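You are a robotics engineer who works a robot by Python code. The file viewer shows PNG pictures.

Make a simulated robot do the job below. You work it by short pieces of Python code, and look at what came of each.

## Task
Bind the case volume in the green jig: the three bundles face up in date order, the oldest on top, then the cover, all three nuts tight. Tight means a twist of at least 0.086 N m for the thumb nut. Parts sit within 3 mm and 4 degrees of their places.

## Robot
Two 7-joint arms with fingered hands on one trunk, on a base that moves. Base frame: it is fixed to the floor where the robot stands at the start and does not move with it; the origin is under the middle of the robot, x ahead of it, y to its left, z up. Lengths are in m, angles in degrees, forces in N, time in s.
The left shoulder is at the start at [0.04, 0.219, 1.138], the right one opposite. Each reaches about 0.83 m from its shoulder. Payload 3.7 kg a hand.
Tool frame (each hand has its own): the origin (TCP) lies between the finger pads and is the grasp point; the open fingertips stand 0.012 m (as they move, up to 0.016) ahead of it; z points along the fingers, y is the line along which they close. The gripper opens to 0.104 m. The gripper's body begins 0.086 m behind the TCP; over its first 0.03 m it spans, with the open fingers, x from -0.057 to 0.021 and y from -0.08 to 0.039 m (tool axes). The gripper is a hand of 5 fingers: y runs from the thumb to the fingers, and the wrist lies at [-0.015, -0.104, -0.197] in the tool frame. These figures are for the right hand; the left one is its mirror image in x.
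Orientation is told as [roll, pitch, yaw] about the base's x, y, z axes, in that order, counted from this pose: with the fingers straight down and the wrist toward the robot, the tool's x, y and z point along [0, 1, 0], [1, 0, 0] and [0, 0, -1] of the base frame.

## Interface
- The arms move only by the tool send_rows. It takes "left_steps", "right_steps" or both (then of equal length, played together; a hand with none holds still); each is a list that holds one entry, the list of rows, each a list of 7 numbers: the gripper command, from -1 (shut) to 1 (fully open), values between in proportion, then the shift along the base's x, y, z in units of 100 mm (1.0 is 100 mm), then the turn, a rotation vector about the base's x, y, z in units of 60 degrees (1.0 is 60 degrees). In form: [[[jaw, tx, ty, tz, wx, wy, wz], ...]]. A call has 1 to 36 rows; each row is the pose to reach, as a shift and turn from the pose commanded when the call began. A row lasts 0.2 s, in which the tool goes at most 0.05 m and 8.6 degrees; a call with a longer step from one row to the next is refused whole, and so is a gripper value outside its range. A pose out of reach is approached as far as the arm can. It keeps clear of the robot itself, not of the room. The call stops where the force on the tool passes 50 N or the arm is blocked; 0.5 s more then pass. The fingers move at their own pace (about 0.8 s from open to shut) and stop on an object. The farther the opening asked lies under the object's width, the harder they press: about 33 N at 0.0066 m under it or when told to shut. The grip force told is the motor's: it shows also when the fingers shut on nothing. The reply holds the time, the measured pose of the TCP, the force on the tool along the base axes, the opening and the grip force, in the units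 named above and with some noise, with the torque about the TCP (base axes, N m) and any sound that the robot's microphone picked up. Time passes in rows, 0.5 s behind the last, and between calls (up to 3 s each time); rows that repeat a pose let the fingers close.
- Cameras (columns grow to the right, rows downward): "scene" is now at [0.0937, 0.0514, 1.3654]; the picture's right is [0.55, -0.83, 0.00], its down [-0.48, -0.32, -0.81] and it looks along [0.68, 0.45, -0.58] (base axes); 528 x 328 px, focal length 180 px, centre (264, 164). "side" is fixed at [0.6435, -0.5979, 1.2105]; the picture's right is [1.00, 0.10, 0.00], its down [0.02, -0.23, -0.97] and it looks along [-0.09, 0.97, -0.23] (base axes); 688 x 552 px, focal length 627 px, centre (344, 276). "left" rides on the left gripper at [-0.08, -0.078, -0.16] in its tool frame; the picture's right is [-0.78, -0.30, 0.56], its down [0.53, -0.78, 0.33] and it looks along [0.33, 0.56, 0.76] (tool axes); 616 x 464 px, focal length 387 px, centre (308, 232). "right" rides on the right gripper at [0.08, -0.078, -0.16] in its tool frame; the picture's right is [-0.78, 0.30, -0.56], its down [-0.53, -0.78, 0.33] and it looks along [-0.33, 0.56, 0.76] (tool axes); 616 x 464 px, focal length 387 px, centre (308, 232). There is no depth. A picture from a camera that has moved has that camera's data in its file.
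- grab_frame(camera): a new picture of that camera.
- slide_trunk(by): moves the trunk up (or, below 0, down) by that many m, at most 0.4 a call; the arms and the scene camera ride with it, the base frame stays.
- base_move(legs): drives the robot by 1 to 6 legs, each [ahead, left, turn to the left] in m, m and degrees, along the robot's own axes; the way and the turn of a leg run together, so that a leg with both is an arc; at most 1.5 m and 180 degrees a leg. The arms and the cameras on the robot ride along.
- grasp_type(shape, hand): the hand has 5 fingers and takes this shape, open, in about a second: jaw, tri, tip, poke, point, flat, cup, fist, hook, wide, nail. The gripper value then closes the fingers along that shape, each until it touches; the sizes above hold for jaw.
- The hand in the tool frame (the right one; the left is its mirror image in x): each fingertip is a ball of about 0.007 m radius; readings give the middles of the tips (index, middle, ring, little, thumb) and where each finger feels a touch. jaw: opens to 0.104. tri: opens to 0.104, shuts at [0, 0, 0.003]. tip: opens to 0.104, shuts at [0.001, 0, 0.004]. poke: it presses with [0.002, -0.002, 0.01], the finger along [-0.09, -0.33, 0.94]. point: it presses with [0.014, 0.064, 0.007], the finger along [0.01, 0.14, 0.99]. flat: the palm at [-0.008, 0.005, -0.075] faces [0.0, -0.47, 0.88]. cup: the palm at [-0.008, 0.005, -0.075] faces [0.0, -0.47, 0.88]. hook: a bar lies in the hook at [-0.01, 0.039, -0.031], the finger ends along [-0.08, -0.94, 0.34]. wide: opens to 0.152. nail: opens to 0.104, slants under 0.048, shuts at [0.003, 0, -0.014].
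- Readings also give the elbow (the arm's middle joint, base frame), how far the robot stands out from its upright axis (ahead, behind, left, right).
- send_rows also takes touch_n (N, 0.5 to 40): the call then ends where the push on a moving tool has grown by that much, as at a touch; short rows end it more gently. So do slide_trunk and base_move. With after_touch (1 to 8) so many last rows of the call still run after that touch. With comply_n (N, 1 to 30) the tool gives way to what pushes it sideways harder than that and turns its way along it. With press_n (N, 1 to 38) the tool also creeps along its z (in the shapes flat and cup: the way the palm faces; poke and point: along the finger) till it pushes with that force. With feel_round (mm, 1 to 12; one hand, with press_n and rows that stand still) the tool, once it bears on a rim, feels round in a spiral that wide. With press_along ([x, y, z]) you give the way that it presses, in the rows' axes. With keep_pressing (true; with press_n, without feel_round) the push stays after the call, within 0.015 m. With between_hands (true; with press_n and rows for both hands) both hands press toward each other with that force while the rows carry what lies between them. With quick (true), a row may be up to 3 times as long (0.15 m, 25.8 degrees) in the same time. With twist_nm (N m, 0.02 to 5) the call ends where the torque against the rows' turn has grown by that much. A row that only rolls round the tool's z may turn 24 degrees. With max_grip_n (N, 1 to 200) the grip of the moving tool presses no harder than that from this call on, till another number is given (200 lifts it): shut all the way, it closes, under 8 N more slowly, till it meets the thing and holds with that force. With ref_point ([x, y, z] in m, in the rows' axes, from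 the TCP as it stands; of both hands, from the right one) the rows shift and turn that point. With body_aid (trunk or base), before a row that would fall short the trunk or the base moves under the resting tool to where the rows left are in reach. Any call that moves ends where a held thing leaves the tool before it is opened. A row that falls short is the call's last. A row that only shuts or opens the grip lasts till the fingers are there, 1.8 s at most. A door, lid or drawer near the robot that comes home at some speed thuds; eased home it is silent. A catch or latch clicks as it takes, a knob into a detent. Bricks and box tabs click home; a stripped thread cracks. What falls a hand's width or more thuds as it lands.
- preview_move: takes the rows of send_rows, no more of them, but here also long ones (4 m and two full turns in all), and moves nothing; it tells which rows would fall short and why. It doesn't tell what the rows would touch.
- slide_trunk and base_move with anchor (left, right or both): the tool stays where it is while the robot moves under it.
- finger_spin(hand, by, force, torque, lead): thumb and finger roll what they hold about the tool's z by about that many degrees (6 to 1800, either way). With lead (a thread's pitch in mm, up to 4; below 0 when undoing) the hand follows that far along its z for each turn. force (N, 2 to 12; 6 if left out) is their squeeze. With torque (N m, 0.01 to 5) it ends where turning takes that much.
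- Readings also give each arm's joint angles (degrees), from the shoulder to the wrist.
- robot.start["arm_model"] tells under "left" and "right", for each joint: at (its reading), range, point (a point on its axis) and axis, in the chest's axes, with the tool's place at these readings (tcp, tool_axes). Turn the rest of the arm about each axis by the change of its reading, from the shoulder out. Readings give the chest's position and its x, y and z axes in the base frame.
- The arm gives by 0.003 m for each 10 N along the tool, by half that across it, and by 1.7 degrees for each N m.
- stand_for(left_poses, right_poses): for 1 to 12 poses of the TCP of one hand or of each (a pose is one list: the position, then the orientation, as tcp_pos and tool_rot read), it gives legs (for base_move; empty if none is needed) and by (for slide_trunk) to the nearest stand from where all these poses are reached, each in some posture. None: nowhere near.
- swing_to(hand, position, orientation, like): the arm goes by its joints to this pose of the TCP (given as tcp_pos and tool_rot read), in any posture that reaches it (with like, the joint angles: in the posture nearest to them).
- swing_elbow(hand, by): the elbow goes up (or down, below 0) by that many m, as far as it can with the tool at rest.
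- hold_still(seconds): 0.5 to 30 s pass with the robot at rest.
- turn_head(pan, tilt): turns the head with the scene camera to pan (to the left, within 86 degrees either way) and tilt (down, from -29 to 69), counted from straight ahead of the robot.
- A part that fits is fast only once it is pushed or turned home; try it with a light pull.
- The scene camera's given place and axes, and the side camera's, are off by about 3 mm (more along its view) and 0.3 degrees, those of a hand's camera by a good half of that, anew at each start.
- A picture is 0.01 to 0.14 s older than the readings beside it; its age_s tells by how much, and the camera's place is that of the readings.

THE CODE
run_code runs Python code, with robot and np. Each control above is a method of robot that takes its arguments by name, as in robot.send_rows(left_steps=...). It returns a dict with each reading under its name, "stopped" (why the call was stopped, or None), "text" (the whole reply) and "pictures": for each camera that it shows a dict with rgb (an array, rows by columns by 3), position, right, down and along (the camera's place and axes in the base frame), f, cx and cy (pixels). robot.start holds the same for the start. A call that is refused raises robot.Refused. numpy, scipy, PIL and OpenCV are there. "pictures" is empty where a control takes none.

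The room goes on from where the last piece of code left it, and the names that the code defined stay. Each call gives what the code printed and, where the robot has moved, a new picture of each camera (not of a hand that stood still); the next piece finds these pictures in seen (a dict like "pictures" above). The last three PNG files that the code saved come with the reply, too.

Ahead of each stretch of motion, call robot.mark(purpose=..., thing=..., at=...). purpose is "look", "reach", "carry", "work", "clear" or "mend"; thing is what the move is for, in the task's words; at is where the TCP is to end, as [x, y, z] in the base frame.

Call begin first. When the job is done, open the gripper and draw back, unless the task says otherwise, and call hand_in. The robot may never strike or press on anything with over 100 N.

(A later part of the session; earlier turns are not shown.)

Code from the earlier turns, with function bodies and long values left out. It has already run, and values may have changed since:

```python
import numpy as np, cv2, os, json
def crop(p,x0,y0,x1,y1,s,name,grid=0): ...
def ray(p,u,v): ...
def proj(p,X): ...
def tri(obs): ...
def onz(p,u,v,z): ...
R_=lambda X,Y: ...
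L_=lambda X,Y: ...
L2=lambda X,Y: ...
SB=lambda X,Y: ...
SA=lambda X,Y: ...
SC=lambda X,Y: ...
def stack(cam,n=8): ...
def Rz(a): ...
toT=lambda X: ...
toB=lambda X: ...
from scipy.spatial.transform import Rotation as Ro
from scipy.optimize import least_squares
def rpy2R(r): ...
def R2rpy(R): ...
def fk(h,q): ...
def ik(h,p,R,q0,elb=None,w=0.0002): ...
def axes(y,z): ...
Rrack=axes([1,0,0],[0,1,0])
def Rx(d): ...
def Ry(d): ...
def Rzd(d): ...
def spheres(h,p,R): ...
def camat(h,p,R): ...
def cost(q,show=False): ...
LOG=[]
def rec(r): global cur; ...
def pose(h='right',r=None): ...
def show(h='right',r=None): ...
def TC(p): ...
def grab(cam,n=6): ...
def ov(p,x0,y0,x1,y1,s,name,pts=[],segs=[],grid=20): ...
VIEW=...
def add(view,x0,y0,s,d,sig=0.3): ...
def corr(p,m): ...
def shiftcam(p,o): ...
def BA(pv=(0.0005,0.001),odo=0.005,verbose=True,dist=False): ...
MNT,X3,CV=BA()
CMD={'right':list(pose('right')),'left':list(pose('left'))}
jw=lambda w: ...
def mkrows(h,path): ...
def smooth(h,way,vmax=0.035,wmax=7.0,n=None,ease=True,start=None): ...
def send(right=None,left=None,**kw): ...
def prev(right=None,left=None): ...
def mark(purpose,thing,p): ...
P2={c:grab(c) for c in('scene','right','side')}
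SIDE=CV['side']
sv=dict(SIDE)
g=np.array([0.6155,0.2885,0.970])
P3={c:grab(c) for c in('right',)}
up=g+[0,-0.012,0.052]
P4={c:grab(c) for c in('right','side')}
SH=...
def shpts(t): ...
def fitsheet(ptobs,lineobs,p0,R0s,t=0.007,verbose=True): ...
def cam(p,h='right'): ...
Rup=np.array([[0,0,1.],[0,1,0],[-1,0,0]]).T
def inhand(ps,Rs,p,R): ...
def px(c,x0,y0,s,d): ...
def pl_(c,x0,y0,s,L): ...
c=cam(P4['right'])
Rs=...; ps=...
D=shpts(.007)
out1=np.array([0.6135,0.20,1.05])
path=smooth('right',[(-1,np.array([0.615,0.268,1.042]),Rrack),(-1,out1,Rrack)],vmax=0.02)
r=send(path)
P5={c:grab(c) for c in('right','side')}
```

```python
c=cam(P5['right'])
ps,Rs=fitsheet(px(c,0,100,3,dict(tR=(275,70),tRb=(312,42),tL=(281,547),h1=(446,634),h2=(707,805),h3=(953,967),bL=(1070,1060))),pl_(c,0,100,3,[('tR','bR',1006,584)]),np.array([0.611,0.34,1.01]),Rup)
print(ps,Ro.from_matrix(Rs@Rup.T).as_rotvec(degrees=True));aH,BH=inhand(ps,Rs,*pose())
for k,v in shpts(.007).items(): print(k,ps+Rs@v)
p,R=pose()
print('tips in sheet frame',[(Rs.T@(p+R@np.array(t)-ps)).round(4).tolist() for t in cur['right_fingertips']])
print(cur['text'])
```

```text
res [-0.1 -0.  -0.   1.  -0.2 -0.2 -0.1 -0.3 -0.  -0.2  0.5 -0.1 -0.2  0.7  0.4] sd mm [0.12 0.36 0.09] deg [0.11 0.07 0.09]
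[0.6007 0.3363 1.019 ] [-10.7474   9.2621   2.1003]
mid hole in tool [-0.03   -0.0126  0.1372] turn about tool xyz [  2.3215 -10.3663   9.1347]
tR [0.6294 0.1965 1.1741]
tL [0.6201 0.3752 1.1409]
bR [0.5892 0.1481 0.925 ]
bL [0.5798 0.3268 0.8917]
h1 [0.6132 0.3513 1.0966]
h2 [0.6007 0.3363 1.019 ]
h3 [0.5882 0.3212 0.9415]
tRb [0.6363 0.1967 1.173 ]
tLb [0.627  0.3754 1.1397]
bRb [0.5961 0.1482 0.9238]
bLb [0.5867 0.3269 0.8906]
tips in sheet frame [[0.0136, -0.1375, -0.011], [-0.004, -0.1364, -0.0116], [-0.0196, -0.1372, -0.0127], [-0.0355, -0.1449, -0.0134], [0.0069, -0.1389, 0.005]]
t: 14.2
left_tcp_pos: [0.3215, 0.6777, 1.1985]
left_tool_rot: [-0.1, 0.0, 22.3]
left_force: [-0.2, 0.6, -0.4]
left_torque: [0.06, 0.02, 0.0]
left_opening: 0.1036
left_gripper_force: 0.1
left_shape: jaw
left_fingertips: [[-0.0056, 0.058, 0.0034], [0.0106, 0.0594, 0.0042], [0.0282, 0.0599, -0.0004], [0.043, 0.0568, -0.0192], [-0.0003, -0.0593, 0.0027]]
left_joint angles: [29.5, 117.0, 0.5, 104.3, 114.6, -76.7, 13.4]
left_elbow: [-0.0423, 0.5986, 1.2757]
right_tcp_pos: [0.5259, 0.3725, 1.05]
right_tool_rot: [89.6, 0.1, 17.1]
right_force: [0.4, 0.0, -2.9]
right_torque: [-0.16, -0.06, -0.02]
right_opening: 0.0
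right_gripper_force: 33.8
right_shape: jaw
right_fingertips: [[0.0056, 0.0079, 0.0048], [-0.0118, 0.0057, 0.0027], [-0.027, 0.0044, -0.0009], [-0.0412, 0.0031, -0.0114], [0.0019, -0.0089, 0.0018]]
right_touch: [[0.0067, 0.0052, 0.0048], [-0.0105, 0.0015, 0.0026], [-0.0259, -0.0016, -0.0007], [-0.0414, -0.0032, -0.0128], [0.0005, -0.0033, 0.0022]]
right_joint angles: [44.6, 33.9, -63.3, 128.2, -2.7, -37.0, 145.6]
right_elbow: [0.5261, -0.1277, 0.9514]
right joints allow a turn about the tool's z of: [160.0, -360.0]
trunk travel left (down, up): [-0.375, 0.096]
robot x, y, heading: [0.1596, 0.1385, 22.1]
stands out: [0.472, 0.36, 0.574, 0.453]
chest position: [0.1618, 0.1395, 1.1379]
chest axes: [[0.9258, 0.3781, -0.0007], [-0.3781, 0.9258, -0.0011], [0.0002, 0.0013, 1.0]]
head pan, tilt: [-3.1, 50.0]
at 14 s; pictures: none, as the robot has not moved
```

```python
Rs_flat=np.eye(3)
Rt=Rs_flat@BH.T
print('tool rpy',R2rpy(Rt),Rt)
hov=np.array([0.623,0.04,0.915])-Rt@aH
print(hov)
rv=Ro.from_matrix(Rt@Rrack.T).as_rotvec()
Ri=lambda s:Ro.from_rotvec(rv*s).as_matrix()@Rrack
way=[(-1,np.array([0.613,0.125,1.052]),Rrack),(-1,np.array([0.613,0.055,1.048]),Ri(0.03)),(-1,np.array([0.615,-0.035,1.0]),Ri(0.5)),(-1,hov,Rt)]
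pr=smooth('right',way,vmax=0.042,wmax=8)
print(len(pr))
WL=(1.0,np.array([0.497,0.250,1.186]),rpy2R([4,-9,-37]))
pl=smooth('left',[WL],n=len(pr))
D=shpts(.007)
for j,p,R in pr:
    C=np.array([p+R@(aH+BH@D[k]) for k in('tL','bL','bR','tR')]);print(p,C[0],C[1],C[:,2].min().round(3))
r=prev(pr,pl)
print(proj(camat('left',*WL[1:]),[X3[k] for k in('tF','tM','tN','gFL','gNL')]))
```

```text
tool rpy [ 80.9358  80.5878 -19.4539] [[ 0.9711  0.1542  0.1823]
 [-0.1759 -0.0545  0.9829]
 [ 0.1615 -0.9865 -0.0258]]
[ 0.6291 -0.1008  0.911 ]
16
[0.6134 0.1923 1.0505] [0.6198 0.3676 1.1426] [0.5802 0.3207 0.8931] 0.893
[0.6132 0.169  1.0515] [0.6196 0.3444 1.1436] [0.58   0.2975 0.8941] 0.894
[0.613  0.1309 1.052 ] [0.6194 0.3062 1.1441] [0.5798 0.2594 0.8946] 0.895
[0.613  0.0857 1.0507] [0.621  0.261  1.1429] [0.5778 0.2144 0.8938] 0.894
[0.613  0.0497 1.0472] [0.6252 0.2246 1.1396] [0.5726 0.179  0.8922] 0.892
[0.6132 0.0257 1.0409] [0.6356 0.1998 1.1329] [0.5604 0.1565 0.891 ] 0.891
[0.6135 0.006  1.0315] [0.6518 0.1785 1.1211] [0.5425 0.1395 0.8918] 0.892
[ 0.614  -0.0109  1.02  ] [0.6704 0.1596 1.1038] [0.5235 0.126  0.8956] 0.896
[ 0.6146 -0.0263  1.0073] [0.6877 0.1419 1.0824] [0.5076 0.1141 0.9013] 0.901
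[ 0.6154 -0.0416  0.9943] [0.7017 0.1244 1.0597] [0.4968 0.1019 0.9062] 0.906
[ 0.6171 -0.0562  0.9795] [0.7145 0.1076 1.034 ] [0.49   0.0901 0.9101] 0.91
[ 0.6197 -0.07    0.9628] [0.7264 0.0916 1.0048] [0.4867 0.0792 0.913 ] 0.913
[ 0.6229 -0.0827  0.9444] [0.7372 0.0767 0.9727] [0.487  0.0692 0.9148] 0.915
[ 0.6262 -0.0931  0.9264] [0.7457 0.0643 0.9415] [0.4901 0.061  0.9154] 0.915
[ 0.6283 -0.0989  0.9149] [0.7501 0.0572 0.9217] [0.4932 0.0564 0.9152] 0.915
[ 0.6291 -0.1008  0.911 ] [0.7515 0.055  0.915 ] [0.4945 0.055  0.915 ] 0.915
every row is in reach
left fingertips at the last pose, as now bent (base frame): [[0.454, 0.36, 1.193], [0.46, 0.376, 1.194], [0.466, 0.391, 1.199], [0.465, 0.406, 1.218], [0.347, 0.405, 1.176]]
right fingertips at the last pose, as now bent (base frame): [[0.637, 0.095, 0.904], [0.62, 0.091, 0.903], [0.605, 0.085, 0.902], [0.591, 0.073, 0.902], [0.631, 0.092, 0.92]]
[[437.5432 217.9126]
 [486.36   230.0222]
 [547.7683 245.1207]
 [396.0695 241.5416]
 [613.9182 314.7436]]
at 14 s; pictures: scene, side
```

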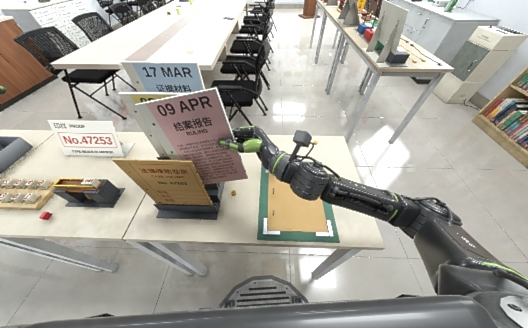

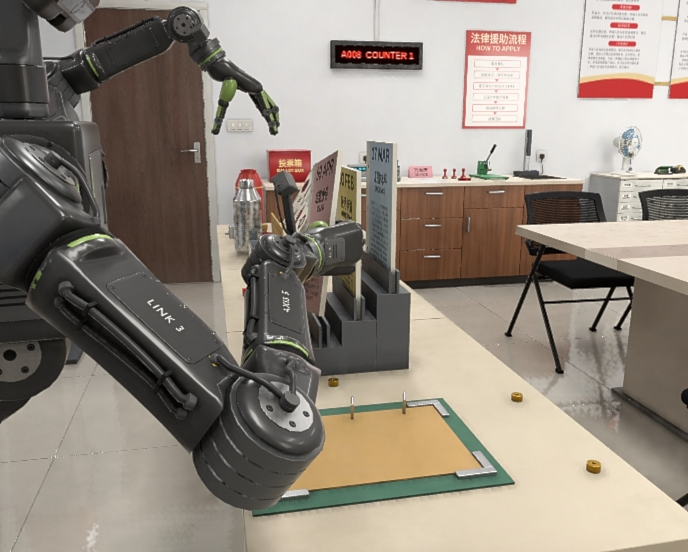

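```python
mark('carry','bundle 09 APR',hov)
r=send(pr,pl)
print(r['right_fingertips'],r.get('right_touch'))
P6={c:grab(c) for c in('right','side','left','scene')}
crop(P6['right'],0,60,460,464,2.5,'a.png',20)
crop(P6['left'],356,40,616,340,4,'b.png',20)
crop(P6['side'],230,280,560,530,3.5,'c.png',20)
```

```text
Traceback (most recent call last):
  File "code22", line 3, in <module>
    r=send(pr,pl)
  File "code12", line 27, in send
    r=rec(robot.send_rows(**a,**kw))
          ~~~~~~~~~~~~~~~^^^^^^^^^^
Refused: row 8 steps farther than a row can; nothing moved
at 14 s; pictures: scene, side
```

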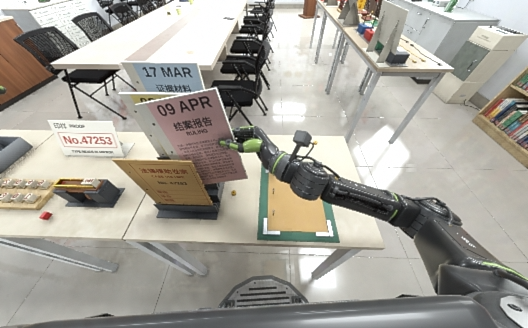

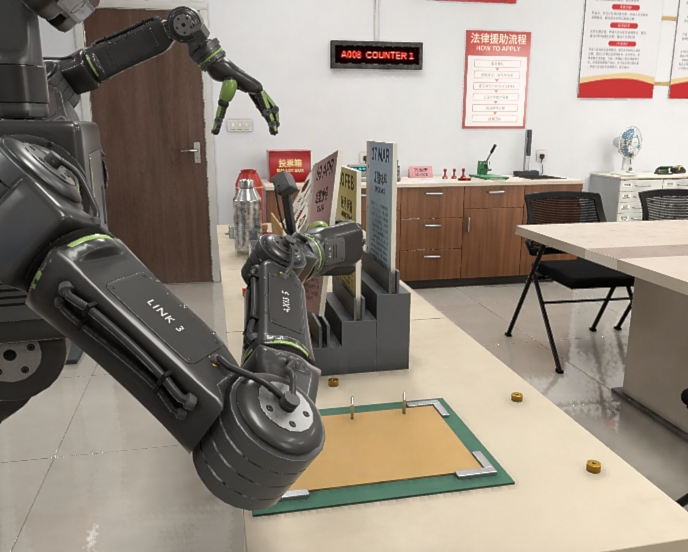

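```python
_smooth=smooth
def okrows(h,path,start=None):
    W=[start or (0,*CMD[h])]+path
    return all(np.linalg.norm(b[1]-a[1])<0.048 and np.degrees(Ro.from_matrix(b[2]@a[2].T).magnitude())<8.4 for a,b in zip(W[:-1],W[1:]))
def smooth(h,way,**kw):
    p=_smooth(h,way,**kw)
    while not okrows(h,p,kw.get('start')):
        kw['n']=len(p)+1;p=_smooth(h,way,**kw)
    return p
pr=smooth('right',way,vmax=0.042,wmax=8);pl=smooth('left',[WL],n=len(pr));print(len(pr),len(pl))
r=send(pr,pl)
print(r['right_fingertips'],r.get('right_touch'))
P6={c:grab(c) for c in('right','side','left','scene')}
crop(P6['right'],0,60,460,464,2.5,'a.png',20)
crop(P6['left'],356,40,616,340,4,'b.png',20)
crop(P6['side'],230,280,560,530,3.5,'c.png',20)
```

```text
19 19
t 19.1 stopped None | T pos [ 0.6278 -0.1005  0.9109] rpy [ 79.9  80.7 -20.5] F [ 0.23 -0.28 -2.7 ] M [-0.189 -0.035  0.03 ] open 0.0 gf 33.2 q [51.5, 83.2, -72.5, 114.0, 125.9, -37.5, 102.4] elbow [ 0.33  -0.436  1.104]
t 19.1 stopped None | T pos [0.4986 0.2495 1.1878] rpy [  4.1  -9.  -37.1] F [-0.76  0.24  0.8 ] M [-0.007  0.013 -0.02 ] open 0.1036 gf 0.1 q [6.9, 129.6, 36.8, 131.2, 132.0, -45.9, 15.9] elbow [0.185 0.538 1.349]
[[0.0057, 0.0081, 0.0037], [-0.0115, 0.0066, 0.0044], [-0.027, 0.0061, 0.0001], [-0.0421, 0.0027, -0.0132], [-0.0003, -0.0089, 0.0032]] [[0.0077, 0.0036, 0.0056], [-0.0109, 0.0032, 0.003], [-0.0276, 0.0014, 0.0003], [-0.0414, -0.0027, -0.012], [-0.0002, -0.0055, 0.0017]]
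at 19 s; pictures: scene, right, left, side, a.png, b.png, c.png
```

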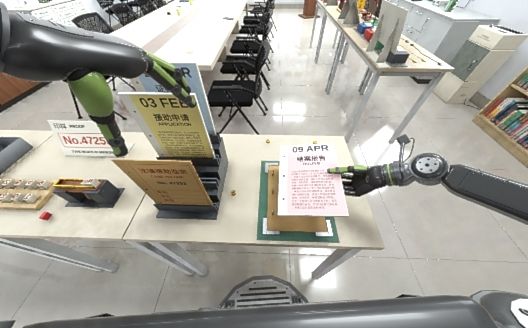

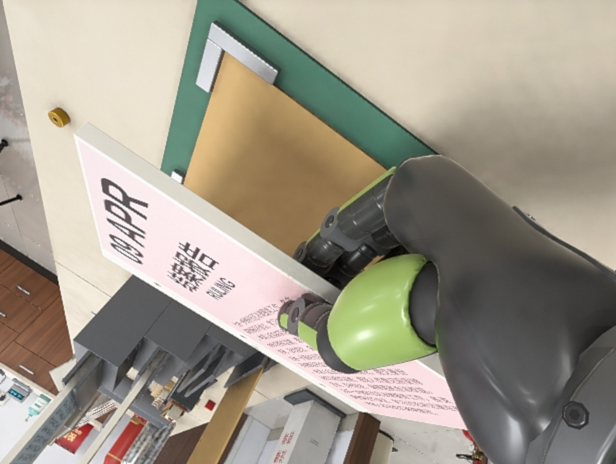

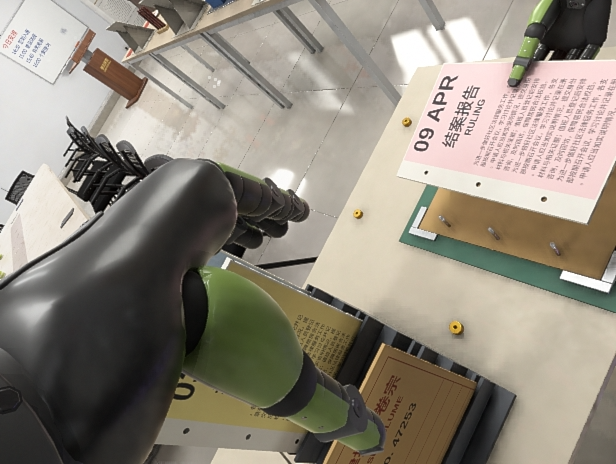

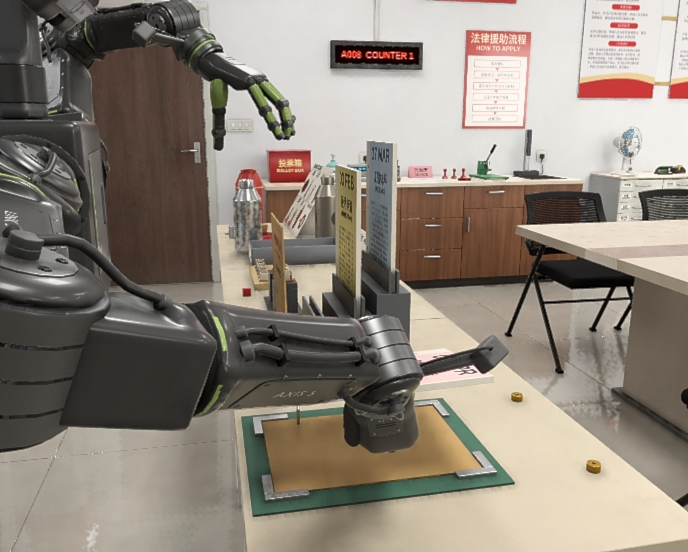

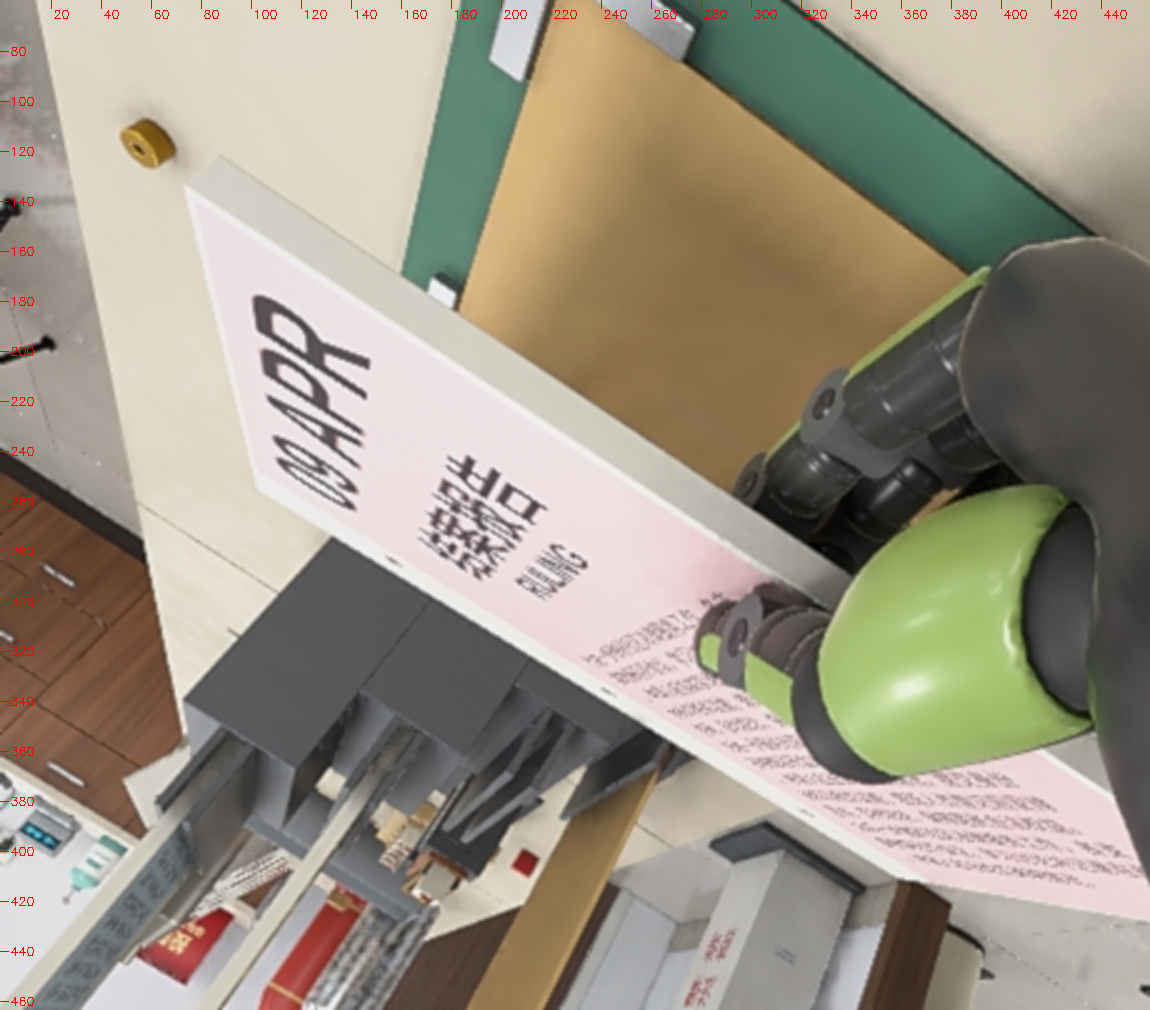

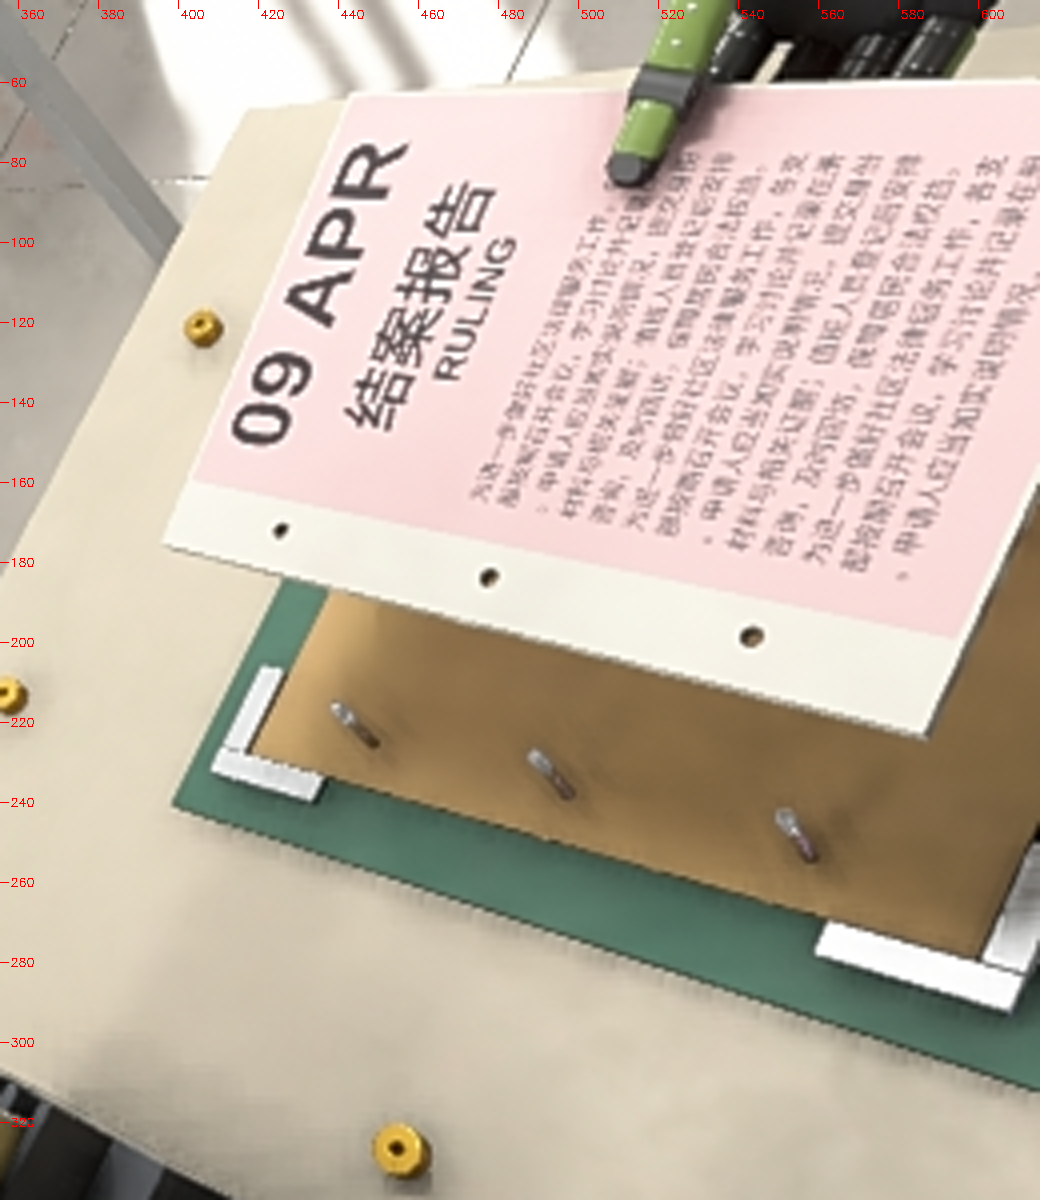

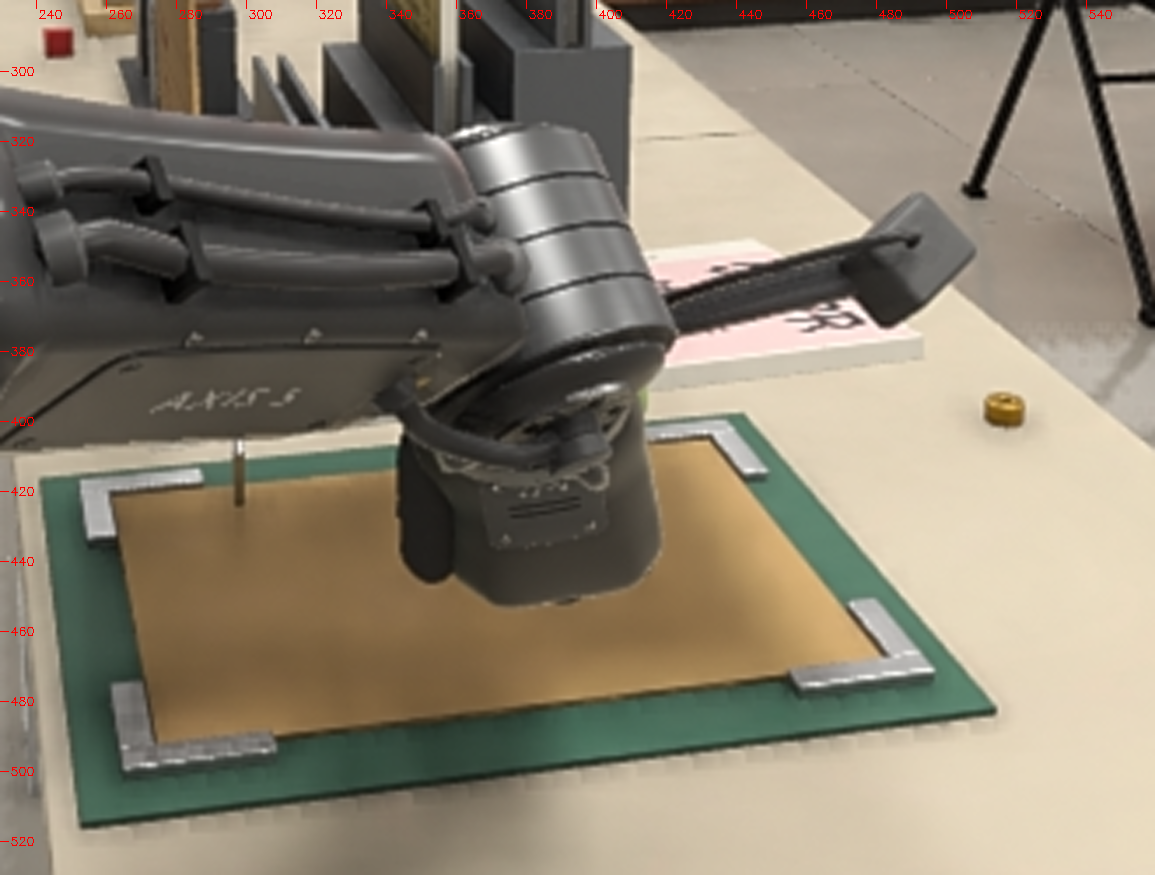

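```python
VIEW['l6']=(P6['left'],'left',1);VIEW['r6']=(P6['right'],'right',1);VIEW['r2']=(P2['right'],'right',1)
crop(P6['left'],396,190,516,260,9,'a.png',10)
crop(P6['left'],530,220,616,320,9,'b.png',10)
crop(P6['right'],30,0,300,200,4,'c.png',20)
```

```text
at 19 s; pictures: a.png, b.png, c.png
```

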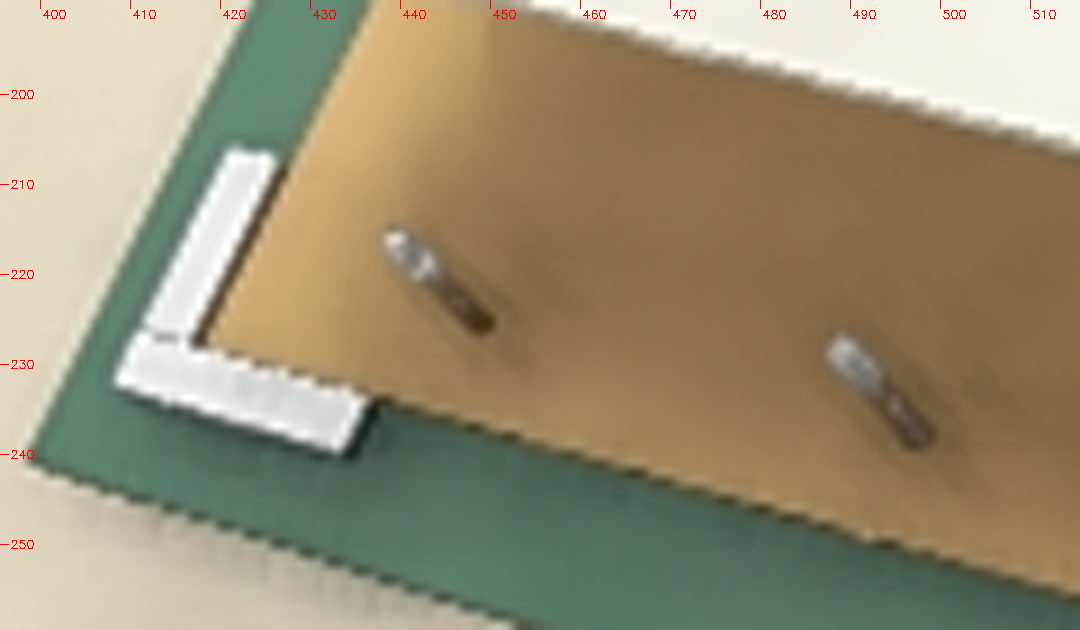

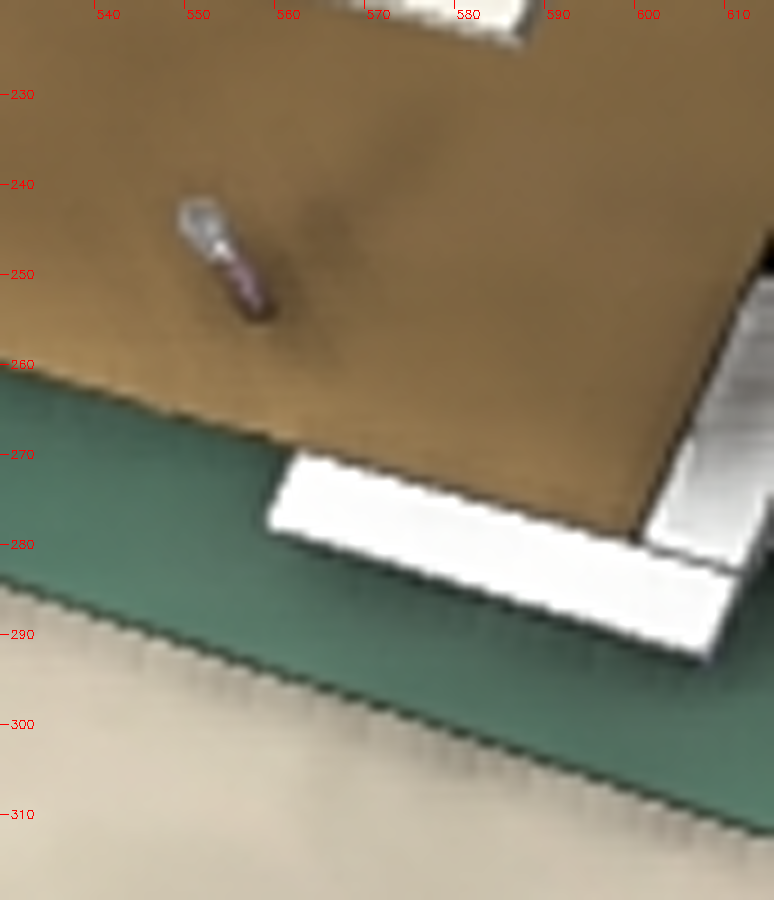

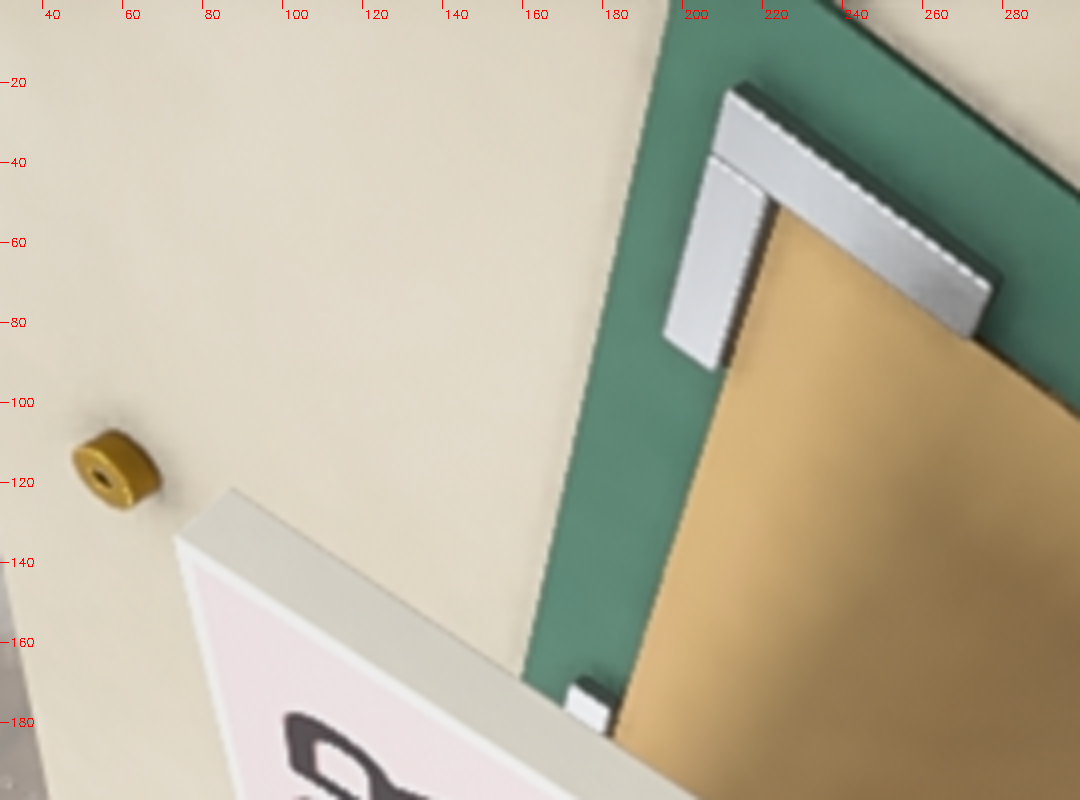

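```python
add('l6',396,190,9,dict(tF=(399,243),tM=(846,354),bF=(481,321),bM=(917,435),gFL=(27,459),oFL=(113,384),eFLx=(345,456),eFLy=(229,147)),0.2)
add('l6',530,220,9,dict(tN=(200,219),bN=(258,306),eNLx=(266,527),oNL=(708,657)),0.2)
add('l6',356,40,4,dict(nA=(397,1148),nC=(200,325),nB=(4,692)))
add('r6',30,0,4,dict(oFR=(728,90),eFRx=(993,284),eFRy=(664,335),eFLy=(570,684),nB=(101,479)))
add('r0',0,0,4,dict(eFLy=(594,277),eFRy=(837,390)));add('l0',376,0,4,dict(eFLy=(339,445),eFRy=(532,232)));add('r1',130,170,4,dict(eFLy=(619,305),eFRy=(797,443)))
add('r2',0,0,2,dict(AtR=(126,401),AtRb=(147,380),AtL=(96,570),FtR=(111,135),FtRb=(129,118),FtL=(88,402),Ah1=(207,618),Ah2=(377,704),MtL=(81,252)),0.5)
MNT,X3,CV=BA(pv=(0.0006,0.001))
for k in ['tF','tM','tN','bF','bM','bN','gFL','gFR','gNL','gNR','oFL','oFR','oNL','oNR','eFLx','eFRx','eNLx','eNRx','eFLy','eFRy','nA','nB','nC','AtR','FtR','FtRb','MtR']: print(k,X3[k])
SIDE=CV['side']
cl,cr=CV['l6'],CV['r6']
po=px(cl,356,40,4,dict(h1=(281,530),h2=(489,577),h3=(752,637),tL=(162,543),bL=(926,737),tR=(349,93)))+px(cr,30,0,4,dict(tR=(175,538),tRb=(233,488)))+px(cr,0,60,2.5,dict(tL=(257,489),h1=(393,561),h2=(608,691),h3=(806,814),bL=(899,880)))
ps,Rs=fitsheet(po,[],np.array([0.623,0.04,0.9]),np.eye(3),t=0.0075)
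print(ps,Ro.from_matrix(Rs).as_rotvec(degrees=True));aH,BH=inhand(ps,Rs,*pose())
```

```text
cost 94.07465470041973 rms 0.26382256197006243 odo [0.0001 0.0018 0.0002] K [-0. -0. -0.  0.]
right [-2.007   1.6563 -3.6363] [-0.1428  0.0151  0.0399]
left [ 0.1923 -0.4464  1.0608] [-0.0831 -0.0606  0.1718]
scene [-0.1171 -0.9292 -5.7382] [ 0.0592 -0.1918  0.0134]
side [ 1.0198  2.8849 -2.5028] [ 0.0691 -0.0229  0.0288]
r0 [-0.08  0.08 -0.29] [ 0.014 -0.05   0.017] rms 0.23
l0 [-0.21 -0.18  0.43] [-0.004 -0.001 -0.002] rms 0.25
s0 [ 0.02  0.13 -0.29] [-0.017  0.005 -0.004] rms 0.38
side [ 0.04  0.12 -0.1 ] [ 0.003 -0.001  0.001] rms 0.34
r1 [-0.32  0.16 -0.22] [-0.024  0.028 -0.029] rms 0.21
l1 [ 0.54 -0.21 -0.36] [ 0.006  0.04  -0.002] rms 0.1
s1 [-0.02 -0.17  0.06] [ 0.019 -0.012  0.004] rms 0.2
l6 [-0.31  0.33  0.04] [-0.011 -0.045  0.023] rms 0.14
r6 [-0.13  0.17  0.21] [0.001 0.005 0.014] rms 0.1
r2 [ 0.31 -0.23 -0.11] [-0.008  0.019  0.003] rms 0.43
[('l0', 'bN', [0.0, -0.9]), ('l0', 'CtR', [-0.1, -1.2]), ('side', 'eFRx', [0.5, 1.1]), ('side', 'CtR', [-1.5, 0.8]), ('s0', 'AtR', [-0.9, 0.5]), ('r2', 'AtL', [-0.0, 0.9]), ('r2', 'Ah1', [0.2, 1.0]), ('r2', 'Ah2', [-0.5, -1.0])]
tF [0.7027 0.0682 0.8208]
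tM [0.6227 0.0684 0.8208]
tN [0.5429 0.0681 0.8207]
bF [0.7031 0.0678 0.7872]
bM [0.6234 0.0678 0.7866]
bN [0.5431 0.0678 0.7865]
gFL [0.7818 0.1164 0.7833]
gFR [ 0.7821 -0.1329  0.7831]
gNL [0.4632 0.1167 0.7828]
gNR [ 0.4642 -0.1324  0.782 ]
oFL [0.7672 0.0986 0.7893]
oFR [ 0.7669 -0.1142  0.7901]
oNL [0.4788 0.0987 0.7894]
oNR [ 0.4792 -0.1141  0.7902]
eFLx [0.7152 0.0987 0.789 ]
eFRx [ 0.7158 -0.1149  0.79  ]
eNLx [0.5302 0.0989 0.7891]
eNRx [ 0.5306 -0.115   0.7902]
eFLy [0.7669 0.0472 0.7897]
eFRy [ 0.7666 -0.0631  0.7898]
nA [0.6223 0.2101 0.7899]
nB [0.8983 0.0911 0.7902]
nC [ 0.8963 -0.1225  0.7895]
AtR [0.6109 0.261  1.0906]
FtR [0.6725 0.2615 1.1349]
FtRb [0.68   0.2613 1.1351]
MtR [0.7341 0.262  1.1796]
res [ 0.2  0.3  0.1  0.4  0.   0.3 -0.4  0.2 -0.5 -0.2  0.6 -0.4  0.2 -0.2 -0.7 -0.1 -0.1 -0.2  0.5  0.4  0.7  1.1  0.4  0.3 -0.9 -0.4] sd mm [0.08 0.14 0.12] deg [0.06 0.07 0.05]
[0.6264 0.0371 0.8911] [-9.9695 -2.7859 -2.979 ]
mid hole in tool [-0.0287  0.0116  0.1356] turn about tool xyz [-7.4361 -8.0874  5.3342]
at 19 s; pictures: none, as the robot has not moved
```

```python
from scipy.ndimage import map_coordinates, gaussian_filter1d, gaussian_filter
def samp(im,uv):
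    return np.stack([map_coordinates(im[...,k],[uv[...,1]-.5,uv[...,0]-.5],order=1,mode='nearest') for k in range(3)],-1)
def lin(p): return p['rgb'].astype(np.float32)
HANDR=np.array([[285,262],[300,236],[335,200],[385,160],[410,150],[445,150],[616,265],[616,464],[470,464],[430,362],[345,380],[312,358],[272,332],[272,300],[290,290]],np.float32)
HANDL=HANDR.copy()
HANDL=np.array([[0,280],[160,152],[215,152],[315,195],[315,225],[250,258],[300,330],[392,415],[392,464],[0,464]],np.float32)
def edges(im,c,A,B,mask=None,rng=2.5,step=5,thr=4,t0=0.04,t1=0.96):
    a,b=proj(c,A),proj(c,B);L=np.linalg.norm(b-a);d=(b-a)/L;n=np.array([-d[1],d[0]]);out=[]
    s=np.arange(-rng-3,rng+3.01,.25)
    for t in np.arange(t0*L,t1*L,step):
        u=a+d*t
        if not(5<u[0]<im.shape[1]-5 and 5<u[1]<im.shape[0]-5): continue
        if mask is not None and any(cv2.pointPolygonTest(m,(float(u[0]),float(u[1])),True)>-4 for m in mask): continue
        pr=samp(im,u+s[:,None,None]*n+np.arange(-2,2.1,1)[None,:,None]*d).mean(1)
        g=np.linalg.norm(gaussian_filter1d(pr,2.0,axis=0,order=1),axis=1)*4
        k=[i for i in range(1,len(s)-1) if abs(s[i])<=rng and g[i]>=g[i-1] and g[i]>g[i+1] and g[i]>thr]
        if not k: continue
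        gm=max(g[i] for i in k);k=[i for i in k if g[i]>0.35*gm];i=min(k,key=lambda i:abs(s[i]))
        o=s[i]+.25*.5*(g[i-1]-g[i+1])/(g[i-1]-2*g[i]+g[i+1]);out.append(u+n*o)
    return out
def blob(im,u,r=4.5,search=5):
    g=im.mean(2);u=np.array(u,float)
    x0,y0=int(u[0])-search-8,int(u[1])-search-8
    if x0<0 or y0<0 or x0+2*search+17>im.shape[1] or y0+2*search+17>im.shape[0]: return None
    w=g[y0:y0+2*search+17,x0:x0+2*search+17]
    dg=gaussian_filter(w,1.3)-gaussian_filter(w,3.0);sub=dg[8:-8,8:-8];j,i=np.unravel_index(sub.argmin(),sub.shape);u=np.array([x0+8+i+.5,y0+8+j+.5])
    yy,xx=np.mgrid[-8:8.01:.25,-8:8.01:.25];rr=np.hypot(xx,yy)
    for it in range(4):
        v=map_coordinates(g,[u[1]+yy-.5,u[0]+xx-.5],order=1);bg=np.median(v[(rr>r)&(rr<r+1.5)]);dk=np.clip(bg-v,0,None)*(rr<r)
        m=np.percentile(dk[rr<2],50)
        if m<8: return None
        wt=np.clip((dk-0.25*m)/(0.5*m),0,1);u=u+[(wt*xx).sum()/wt.sum(),(wt*yy).sum()/wt.sum()]
    return u
REFL=dict(CV['l6']);REFL['rgb']=P6['left']['rgb']
LM=np.array([X3['nA'],X3['nB'],X3['gFL'],X3['oNL'],X3['eNLx'],X3['rNR'],X3['oFL'],onz(REFL,305.5,283.5,0.78)])
def lkshift(ref,im,u,r=8):
    yy,xx=np.mgrid[-r:r+.1,-r:r+.1];g0=gaussian_filter(ref.mean(2),1);g1=gaussian_filter(im.mean(2),1)
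    a=map_coordinates(g0,[u[1]+yy-.5,u[0]+xx-.5],order=1,mode='nearest');a=(a-a.mean())/a.std()
    def f(d):
        b=map_coordinates(g1,[u[1]+d[1]+yy-.5,u[0]+d[0]+xx-.5],order=1,mode='nearest');return ((b-b.mean())/b.std()-a).ravel()
    s=least_squares(f,[0.01,0.01],diff_step=None,x_scale=1);return s.x,np.sqrt((s.fun**2).mean())
def leftcam(p,verbose=False):
    U=proj(REFL,LM);o=[]
    for X,u in zip(LM,U):
        d,e=lkshift(lin(REFL),lin(p),u)
        if verbose: print(u.round(),d.round(2),round(e,2))
        if e<0.3: o.append((X,u+d))
    def f(x):
        c=corr(REFL,x);return np.r_[np.concatenate([(proj(c,X)-u)/0.12 for X,u in o]),x[:3]/0.0007,x[3:]/0.0015]
    s=least_squares(f,np.zeros(6),x_scale=1e-3,loss='soft_l1');c=corr(REFL,s.x);c['rgb']=p['rgb'];return c
def track(cl,cr,ps,Rs,t,extra=None,holes=('h1','h2','h3'),verbose=True,free=False):
    iml,imr=lin(cl),lin(cr);x=np.zeros(15);x[12:]=0
    def model(x):
        D=shpts(t+x[12])
        for k in D:
            if k[1]=='R': D[k]=D[k]+[0,x[13],0]
            if k[0]=='t': D[k]=D[k]+[x[14],0,0]
            if k[0]=='b': D[k]=D[k]-[x[14],0,0]
        R=Ro.from_rotvec(x[3:6]).as_matrix()@Rs;p=ps+x[:3];return {k:p+R@v for k,v in D.items()},corr(cr,x[6:12]),p,R
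    H=[]
    W,c2,_,_=model(x)
    for h in holes:
        u=blob(iml,proj(cl,W[h]))
        if u is not None: H.append((h,u))
    for it,rg in enumerate((0,5,3,1.8,1.3)):
        W,c2,_,_=model(x);E=[]
        if rg:
            th=proj(cl,W['tR']*.53+W['bR']*.47);mk=[np.array([th+[-22,-30],th+[75,-30],th+[75,12],th+[-22,30]],np.float32),HANDL]
            for a,b in(('tR','tL'),('tR','bR'),('bL','bR'),('tL','bL')): E+=[(0,a,b,u) for u in edges(iml,cl,W[a],W[b],mk,min(rg,2.5))]
            for a,b in(('tR','tL'),('tL','bL'),('tRb','bRb'),('bL','bR')): E+=[(1,a,b,u) for u in edges(imr,c2,W[a],W[b],[HANDR],rg,step=7)]
        def f(x):
            W,c2,_,_=model(x);C=(cl,c2);r=[]
            for h,u in H: r+=list((proj(cl,W[h])-u)/0.1)
            PP=[{k:proj(c,v) for k,v in W.items()} for c in C]
            for i,a,b,u in E:
                A,B=PP[i][a],PP[i][b];d=(B-A)/np.linalg.norm(B-A);r.append((d[0]*(u[1]-A[1])-d[1]*(u[0]-A[0]))/(0.7 if i else 1.0))
            return np.r_[r,x[:3]/(0.02 if rg else 0.002),x[3:6]/(0.2 if rg else 0.015),x[6:9]/0.0005,x[9:12]/0.001,x[12:]/(0.002 if free else 1e-5)]
        s=least_squares(f,x,x_scale=1e-3,loss='cauchy' if it>1 else 'soft_l1',f_scale=1.0);x=s.x
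    W,c2,p,R=model(x)
    if verbose:
        n=2*len(H);rr=s.fun[n:n+len(E)]
        print('holes px',(s.fun[:n]*0.1).round(2),'edges',{(i,a+b):(int(sum(1 for e in E if e[:3]==(i,a,b))),round(float(np.median([r for r,e in zip(rr,E) if e[:3]==(i,a,b)])),2)) for i,a,b in sorted({e[:3] for e in E})})
        print('cam shift',(x[6:9]*1000).round(2),np.degrees(x[9:12]).round(2),'dims',(x[12:]*1000).round(2))
        print('sheet',p,'rot',Ro.from_matrix(R).as_rotvec(degrees=True).round(2))
        sg=[(W[a],W[b]) for a,b in(('tR','tL'),('tL','bL'),('bL','bR'),('bR','tR'))]
        c2=dict(c2);c2['rgb']=cr['rgb']
        ov(c2,0,60,480,464,2.5,'a.png',[W[h] for h in holes],sg+[(W['tRb'],W['bRb'])]);ov(cl,376,50,616,320,4,'b.png',[W[h] for h in holes]+[W[k] for k in('tR','tL','bL','bR')])
    return p,R
cl=leftcam(P6['left'],True);cr=dict(CV['r6'])
ps,Rs=track(cl,cr,ps,Rs,0.0075,free=True)
```

```text
[455. 327.] [-0.  0.] 0.0
[357. 213.] [ 0. -0.] 0.0
[399. 241.] [0. 0.] 0.0
[608. 293.] [-0. -0.] 0.0
[560. 278.] [0. 0.] 0.0
[516. 395.] [-0. -0.] 0.0
[408. 233.] [0. 0.] 0.0
[305. 283.] [-0.  0.] 0.0
holes px [-0.02  0.   -0.04  0.05  0.05  0.05] edges {(0, 'bLbR'): (11, 0.08), (0, 'tLbL'): (37, 0.24), (0, 'tRbR'): (11, 0.01), (0, 'tRtL'): (23, 0.03), (1, 'bLbR'): (13, -0.04), (1, 'tLbL'): (40, 0.07), (1, 'tRtL'): (17, -0.05), (1, 'tRbbRb'): (31, -0.17)}
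cam shift [-0.14 -0.11 -0.16] [ 0.01 -0.03  0.01] dims [ 0.09  0.11 -0.18]
sheet [0.6267 0.0369 0.8912] rot [-9.86 -2.97 -2.85]
at 19 s; pictures: a.png, b.png
```

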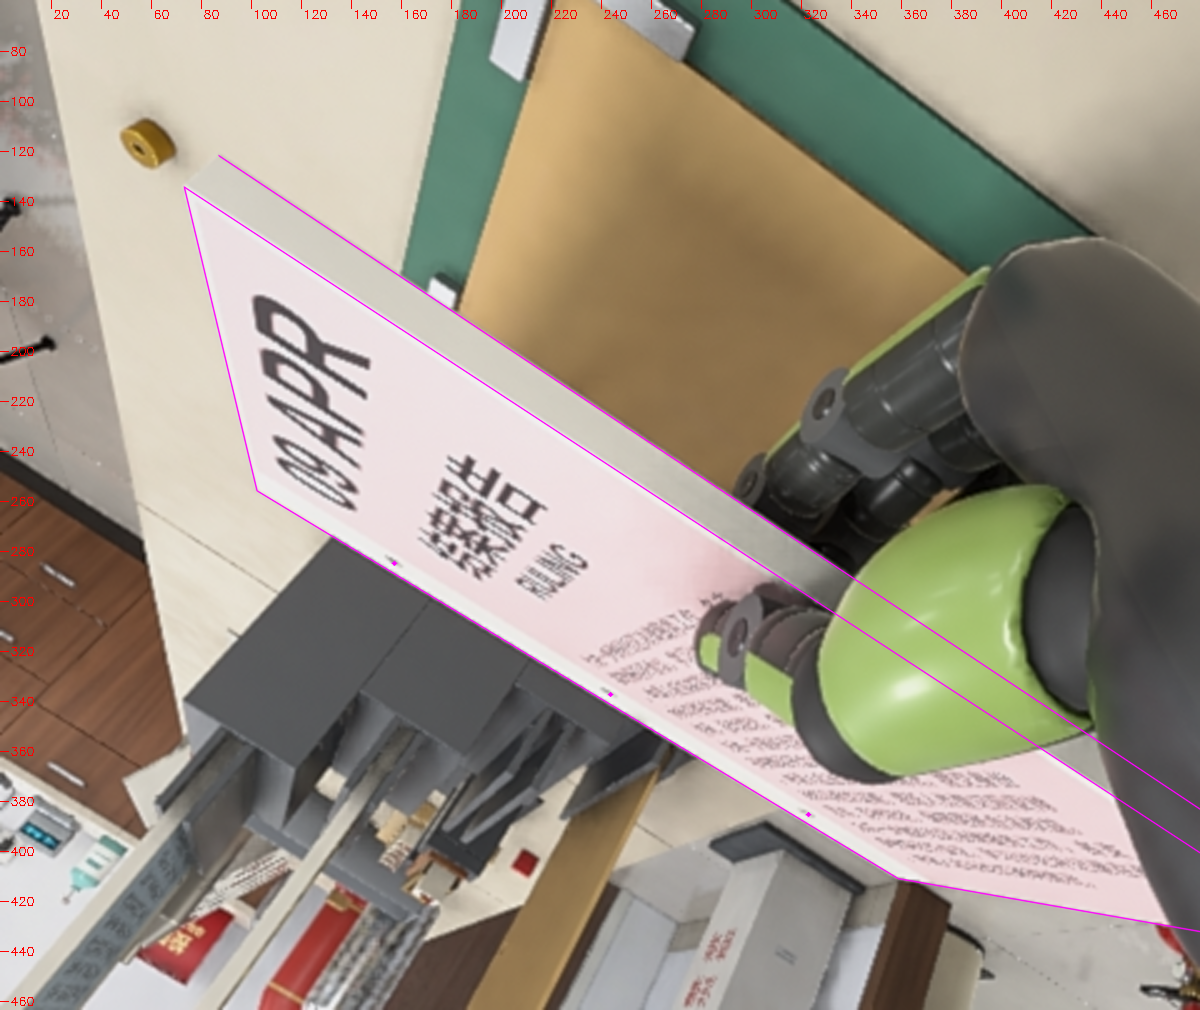

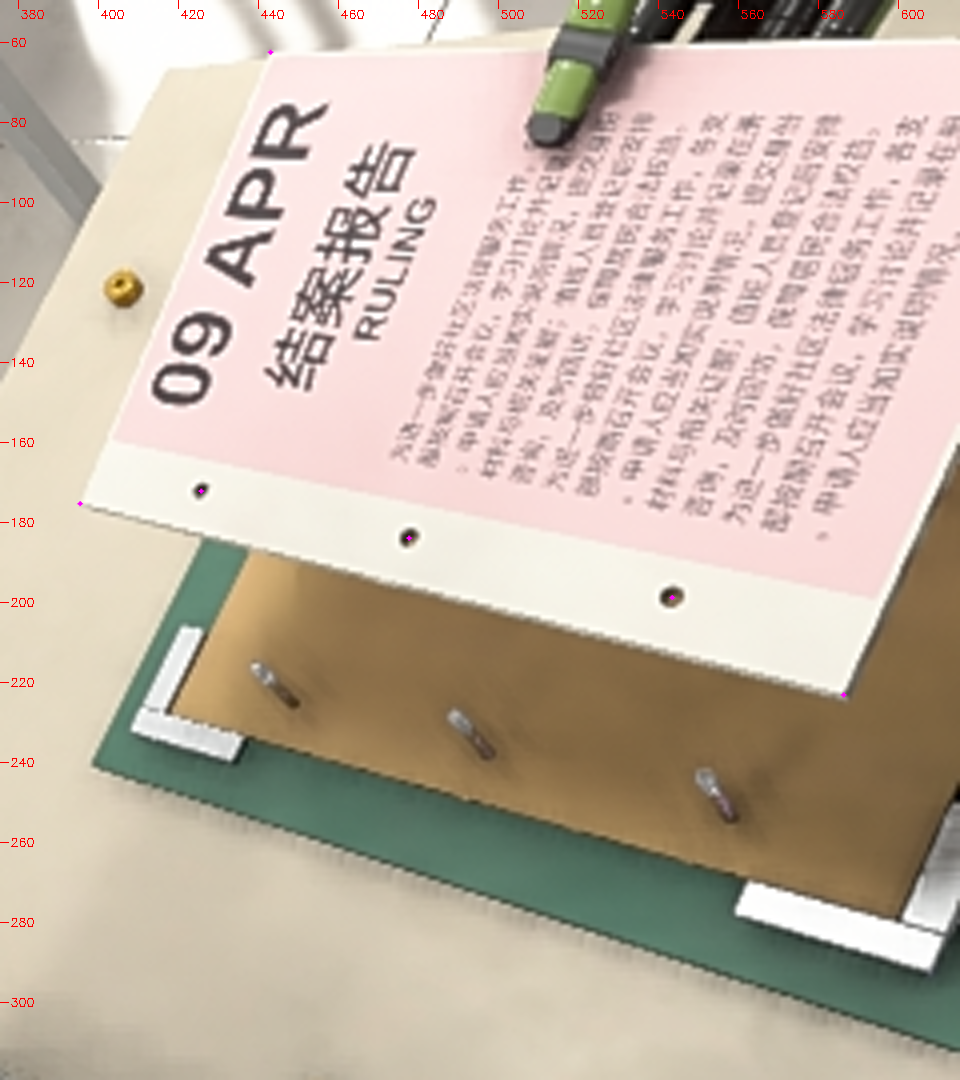

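```python
POST=np.array([0.6230,0.0681,0.822])
def target(zund,tilt,t,off=(0,0),frac=0.5):
    R=Rx(-tilt);n=R[:,2];p=np.array([POST[0]+off[0],POST[1]+off[1],0])+n*t*frac;p[2]=zund+t*n[2];return p,R
def tool_for(pt,Rt,ps,Rs):
    dR=Rt@Rs.T;return pt+dR@(CMD['right'][0]-ps),dR@CMD['right'][1]
def look(t,**kw):
    global ps,Rs,aC,BC,PL,PR
    PL=leftcam(grab('left',4));PR=cam(grab('right',4));p,R=CMD['right']
    ps,Rs=track(PL,PR,p+R@aC,R@BC,t,**kw);aC,BC=R.T@(ps-p),R.T@Rs
    n=Rs[:,2]
    print('hole centres minus post tips (mm):',[((ps+Rs@[a,0,0]-n*t/2-POST-[a,0,0])*1000).round(1).tolist() for a in(.08,0,-.08)])
    print('in hand',aC,Ro.from_matrix(BC@(Rrack.T@Rup).T).as_rotvec(degrees=True).round(2))
aC,BC=CMD['right'][1].T@(ps-CMD['right'][0]),CMD['right'][1].T@Rs
TB=0.0075
pt,Rt=target(0.8275,8,TB);p,R=tool_for(pt,Rt,ps,Rs);print(p,R2rpy(R),R)
mark('carry','bundle 09 APR',p)
m=(CMD['right'][0]+p)/2+[0,0.007,0]
r=send(smooth('right',[(-1,p,R)],vmax=0.014))
look(TB)
```

```text
[ 0.6327 -0.0693  0.8499] [88.6054 84.1109 -9.2114] [[ 0.9855  0.1013  0.1361]
 [-0.1352 -0.0164  0.9907]
 [ 0.1026 -0.9947 -0.0025]]
t 20.8 stopped None | T pos [ 0.6337 -0.0701  0.8513] rpy [ 86.9  84.  -11. ] F [-0.25 -0.13 -2.4 ] M [-0.123 -0.025 -0.01 ] open 0.0 gf 33.2 q [51.0, 73.7, -79.4, 106.9, 127.6, -34.8, 97.2] elbow [ 0.361 -0.424  1.074]
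holes px [-0.01 -0.01 -0.04  0.06  0.02  0.03] edges {(0, 'bLbR'): (11, 0.05), (0, 'tLbL'): (35, 0.39), (0, 'tRbR'): (11, -0.19), (0, 'tRtL'): (21, 0.08), (1, 'bLbR'): (12, -0.1), (1, 'tLbL'): (40, 0.02), (1, 'tRtL'): (16, -0.15), (1, 'tRbbRb'): (6, -0.32)}
cam shift [-0.18  0.23  0.32] [ 0.44 -0.02  0.01] dims [ 0. -0.  0.]
sheet [0.6259 0.0687 0.8318] rot [-9.49 -1.63 -0.62]
hole centres minus post tips (mm): [[3.0, -0.7, 8.4], [3.0, -0.0, 6.1], [3.1, 0.7, 3.7]]
in hand [-0.0272  0.0151  0.1359] [-8.84 -7.65  3.58]
at 21 s; pictures: scene, right, side, a.png, b.png
```

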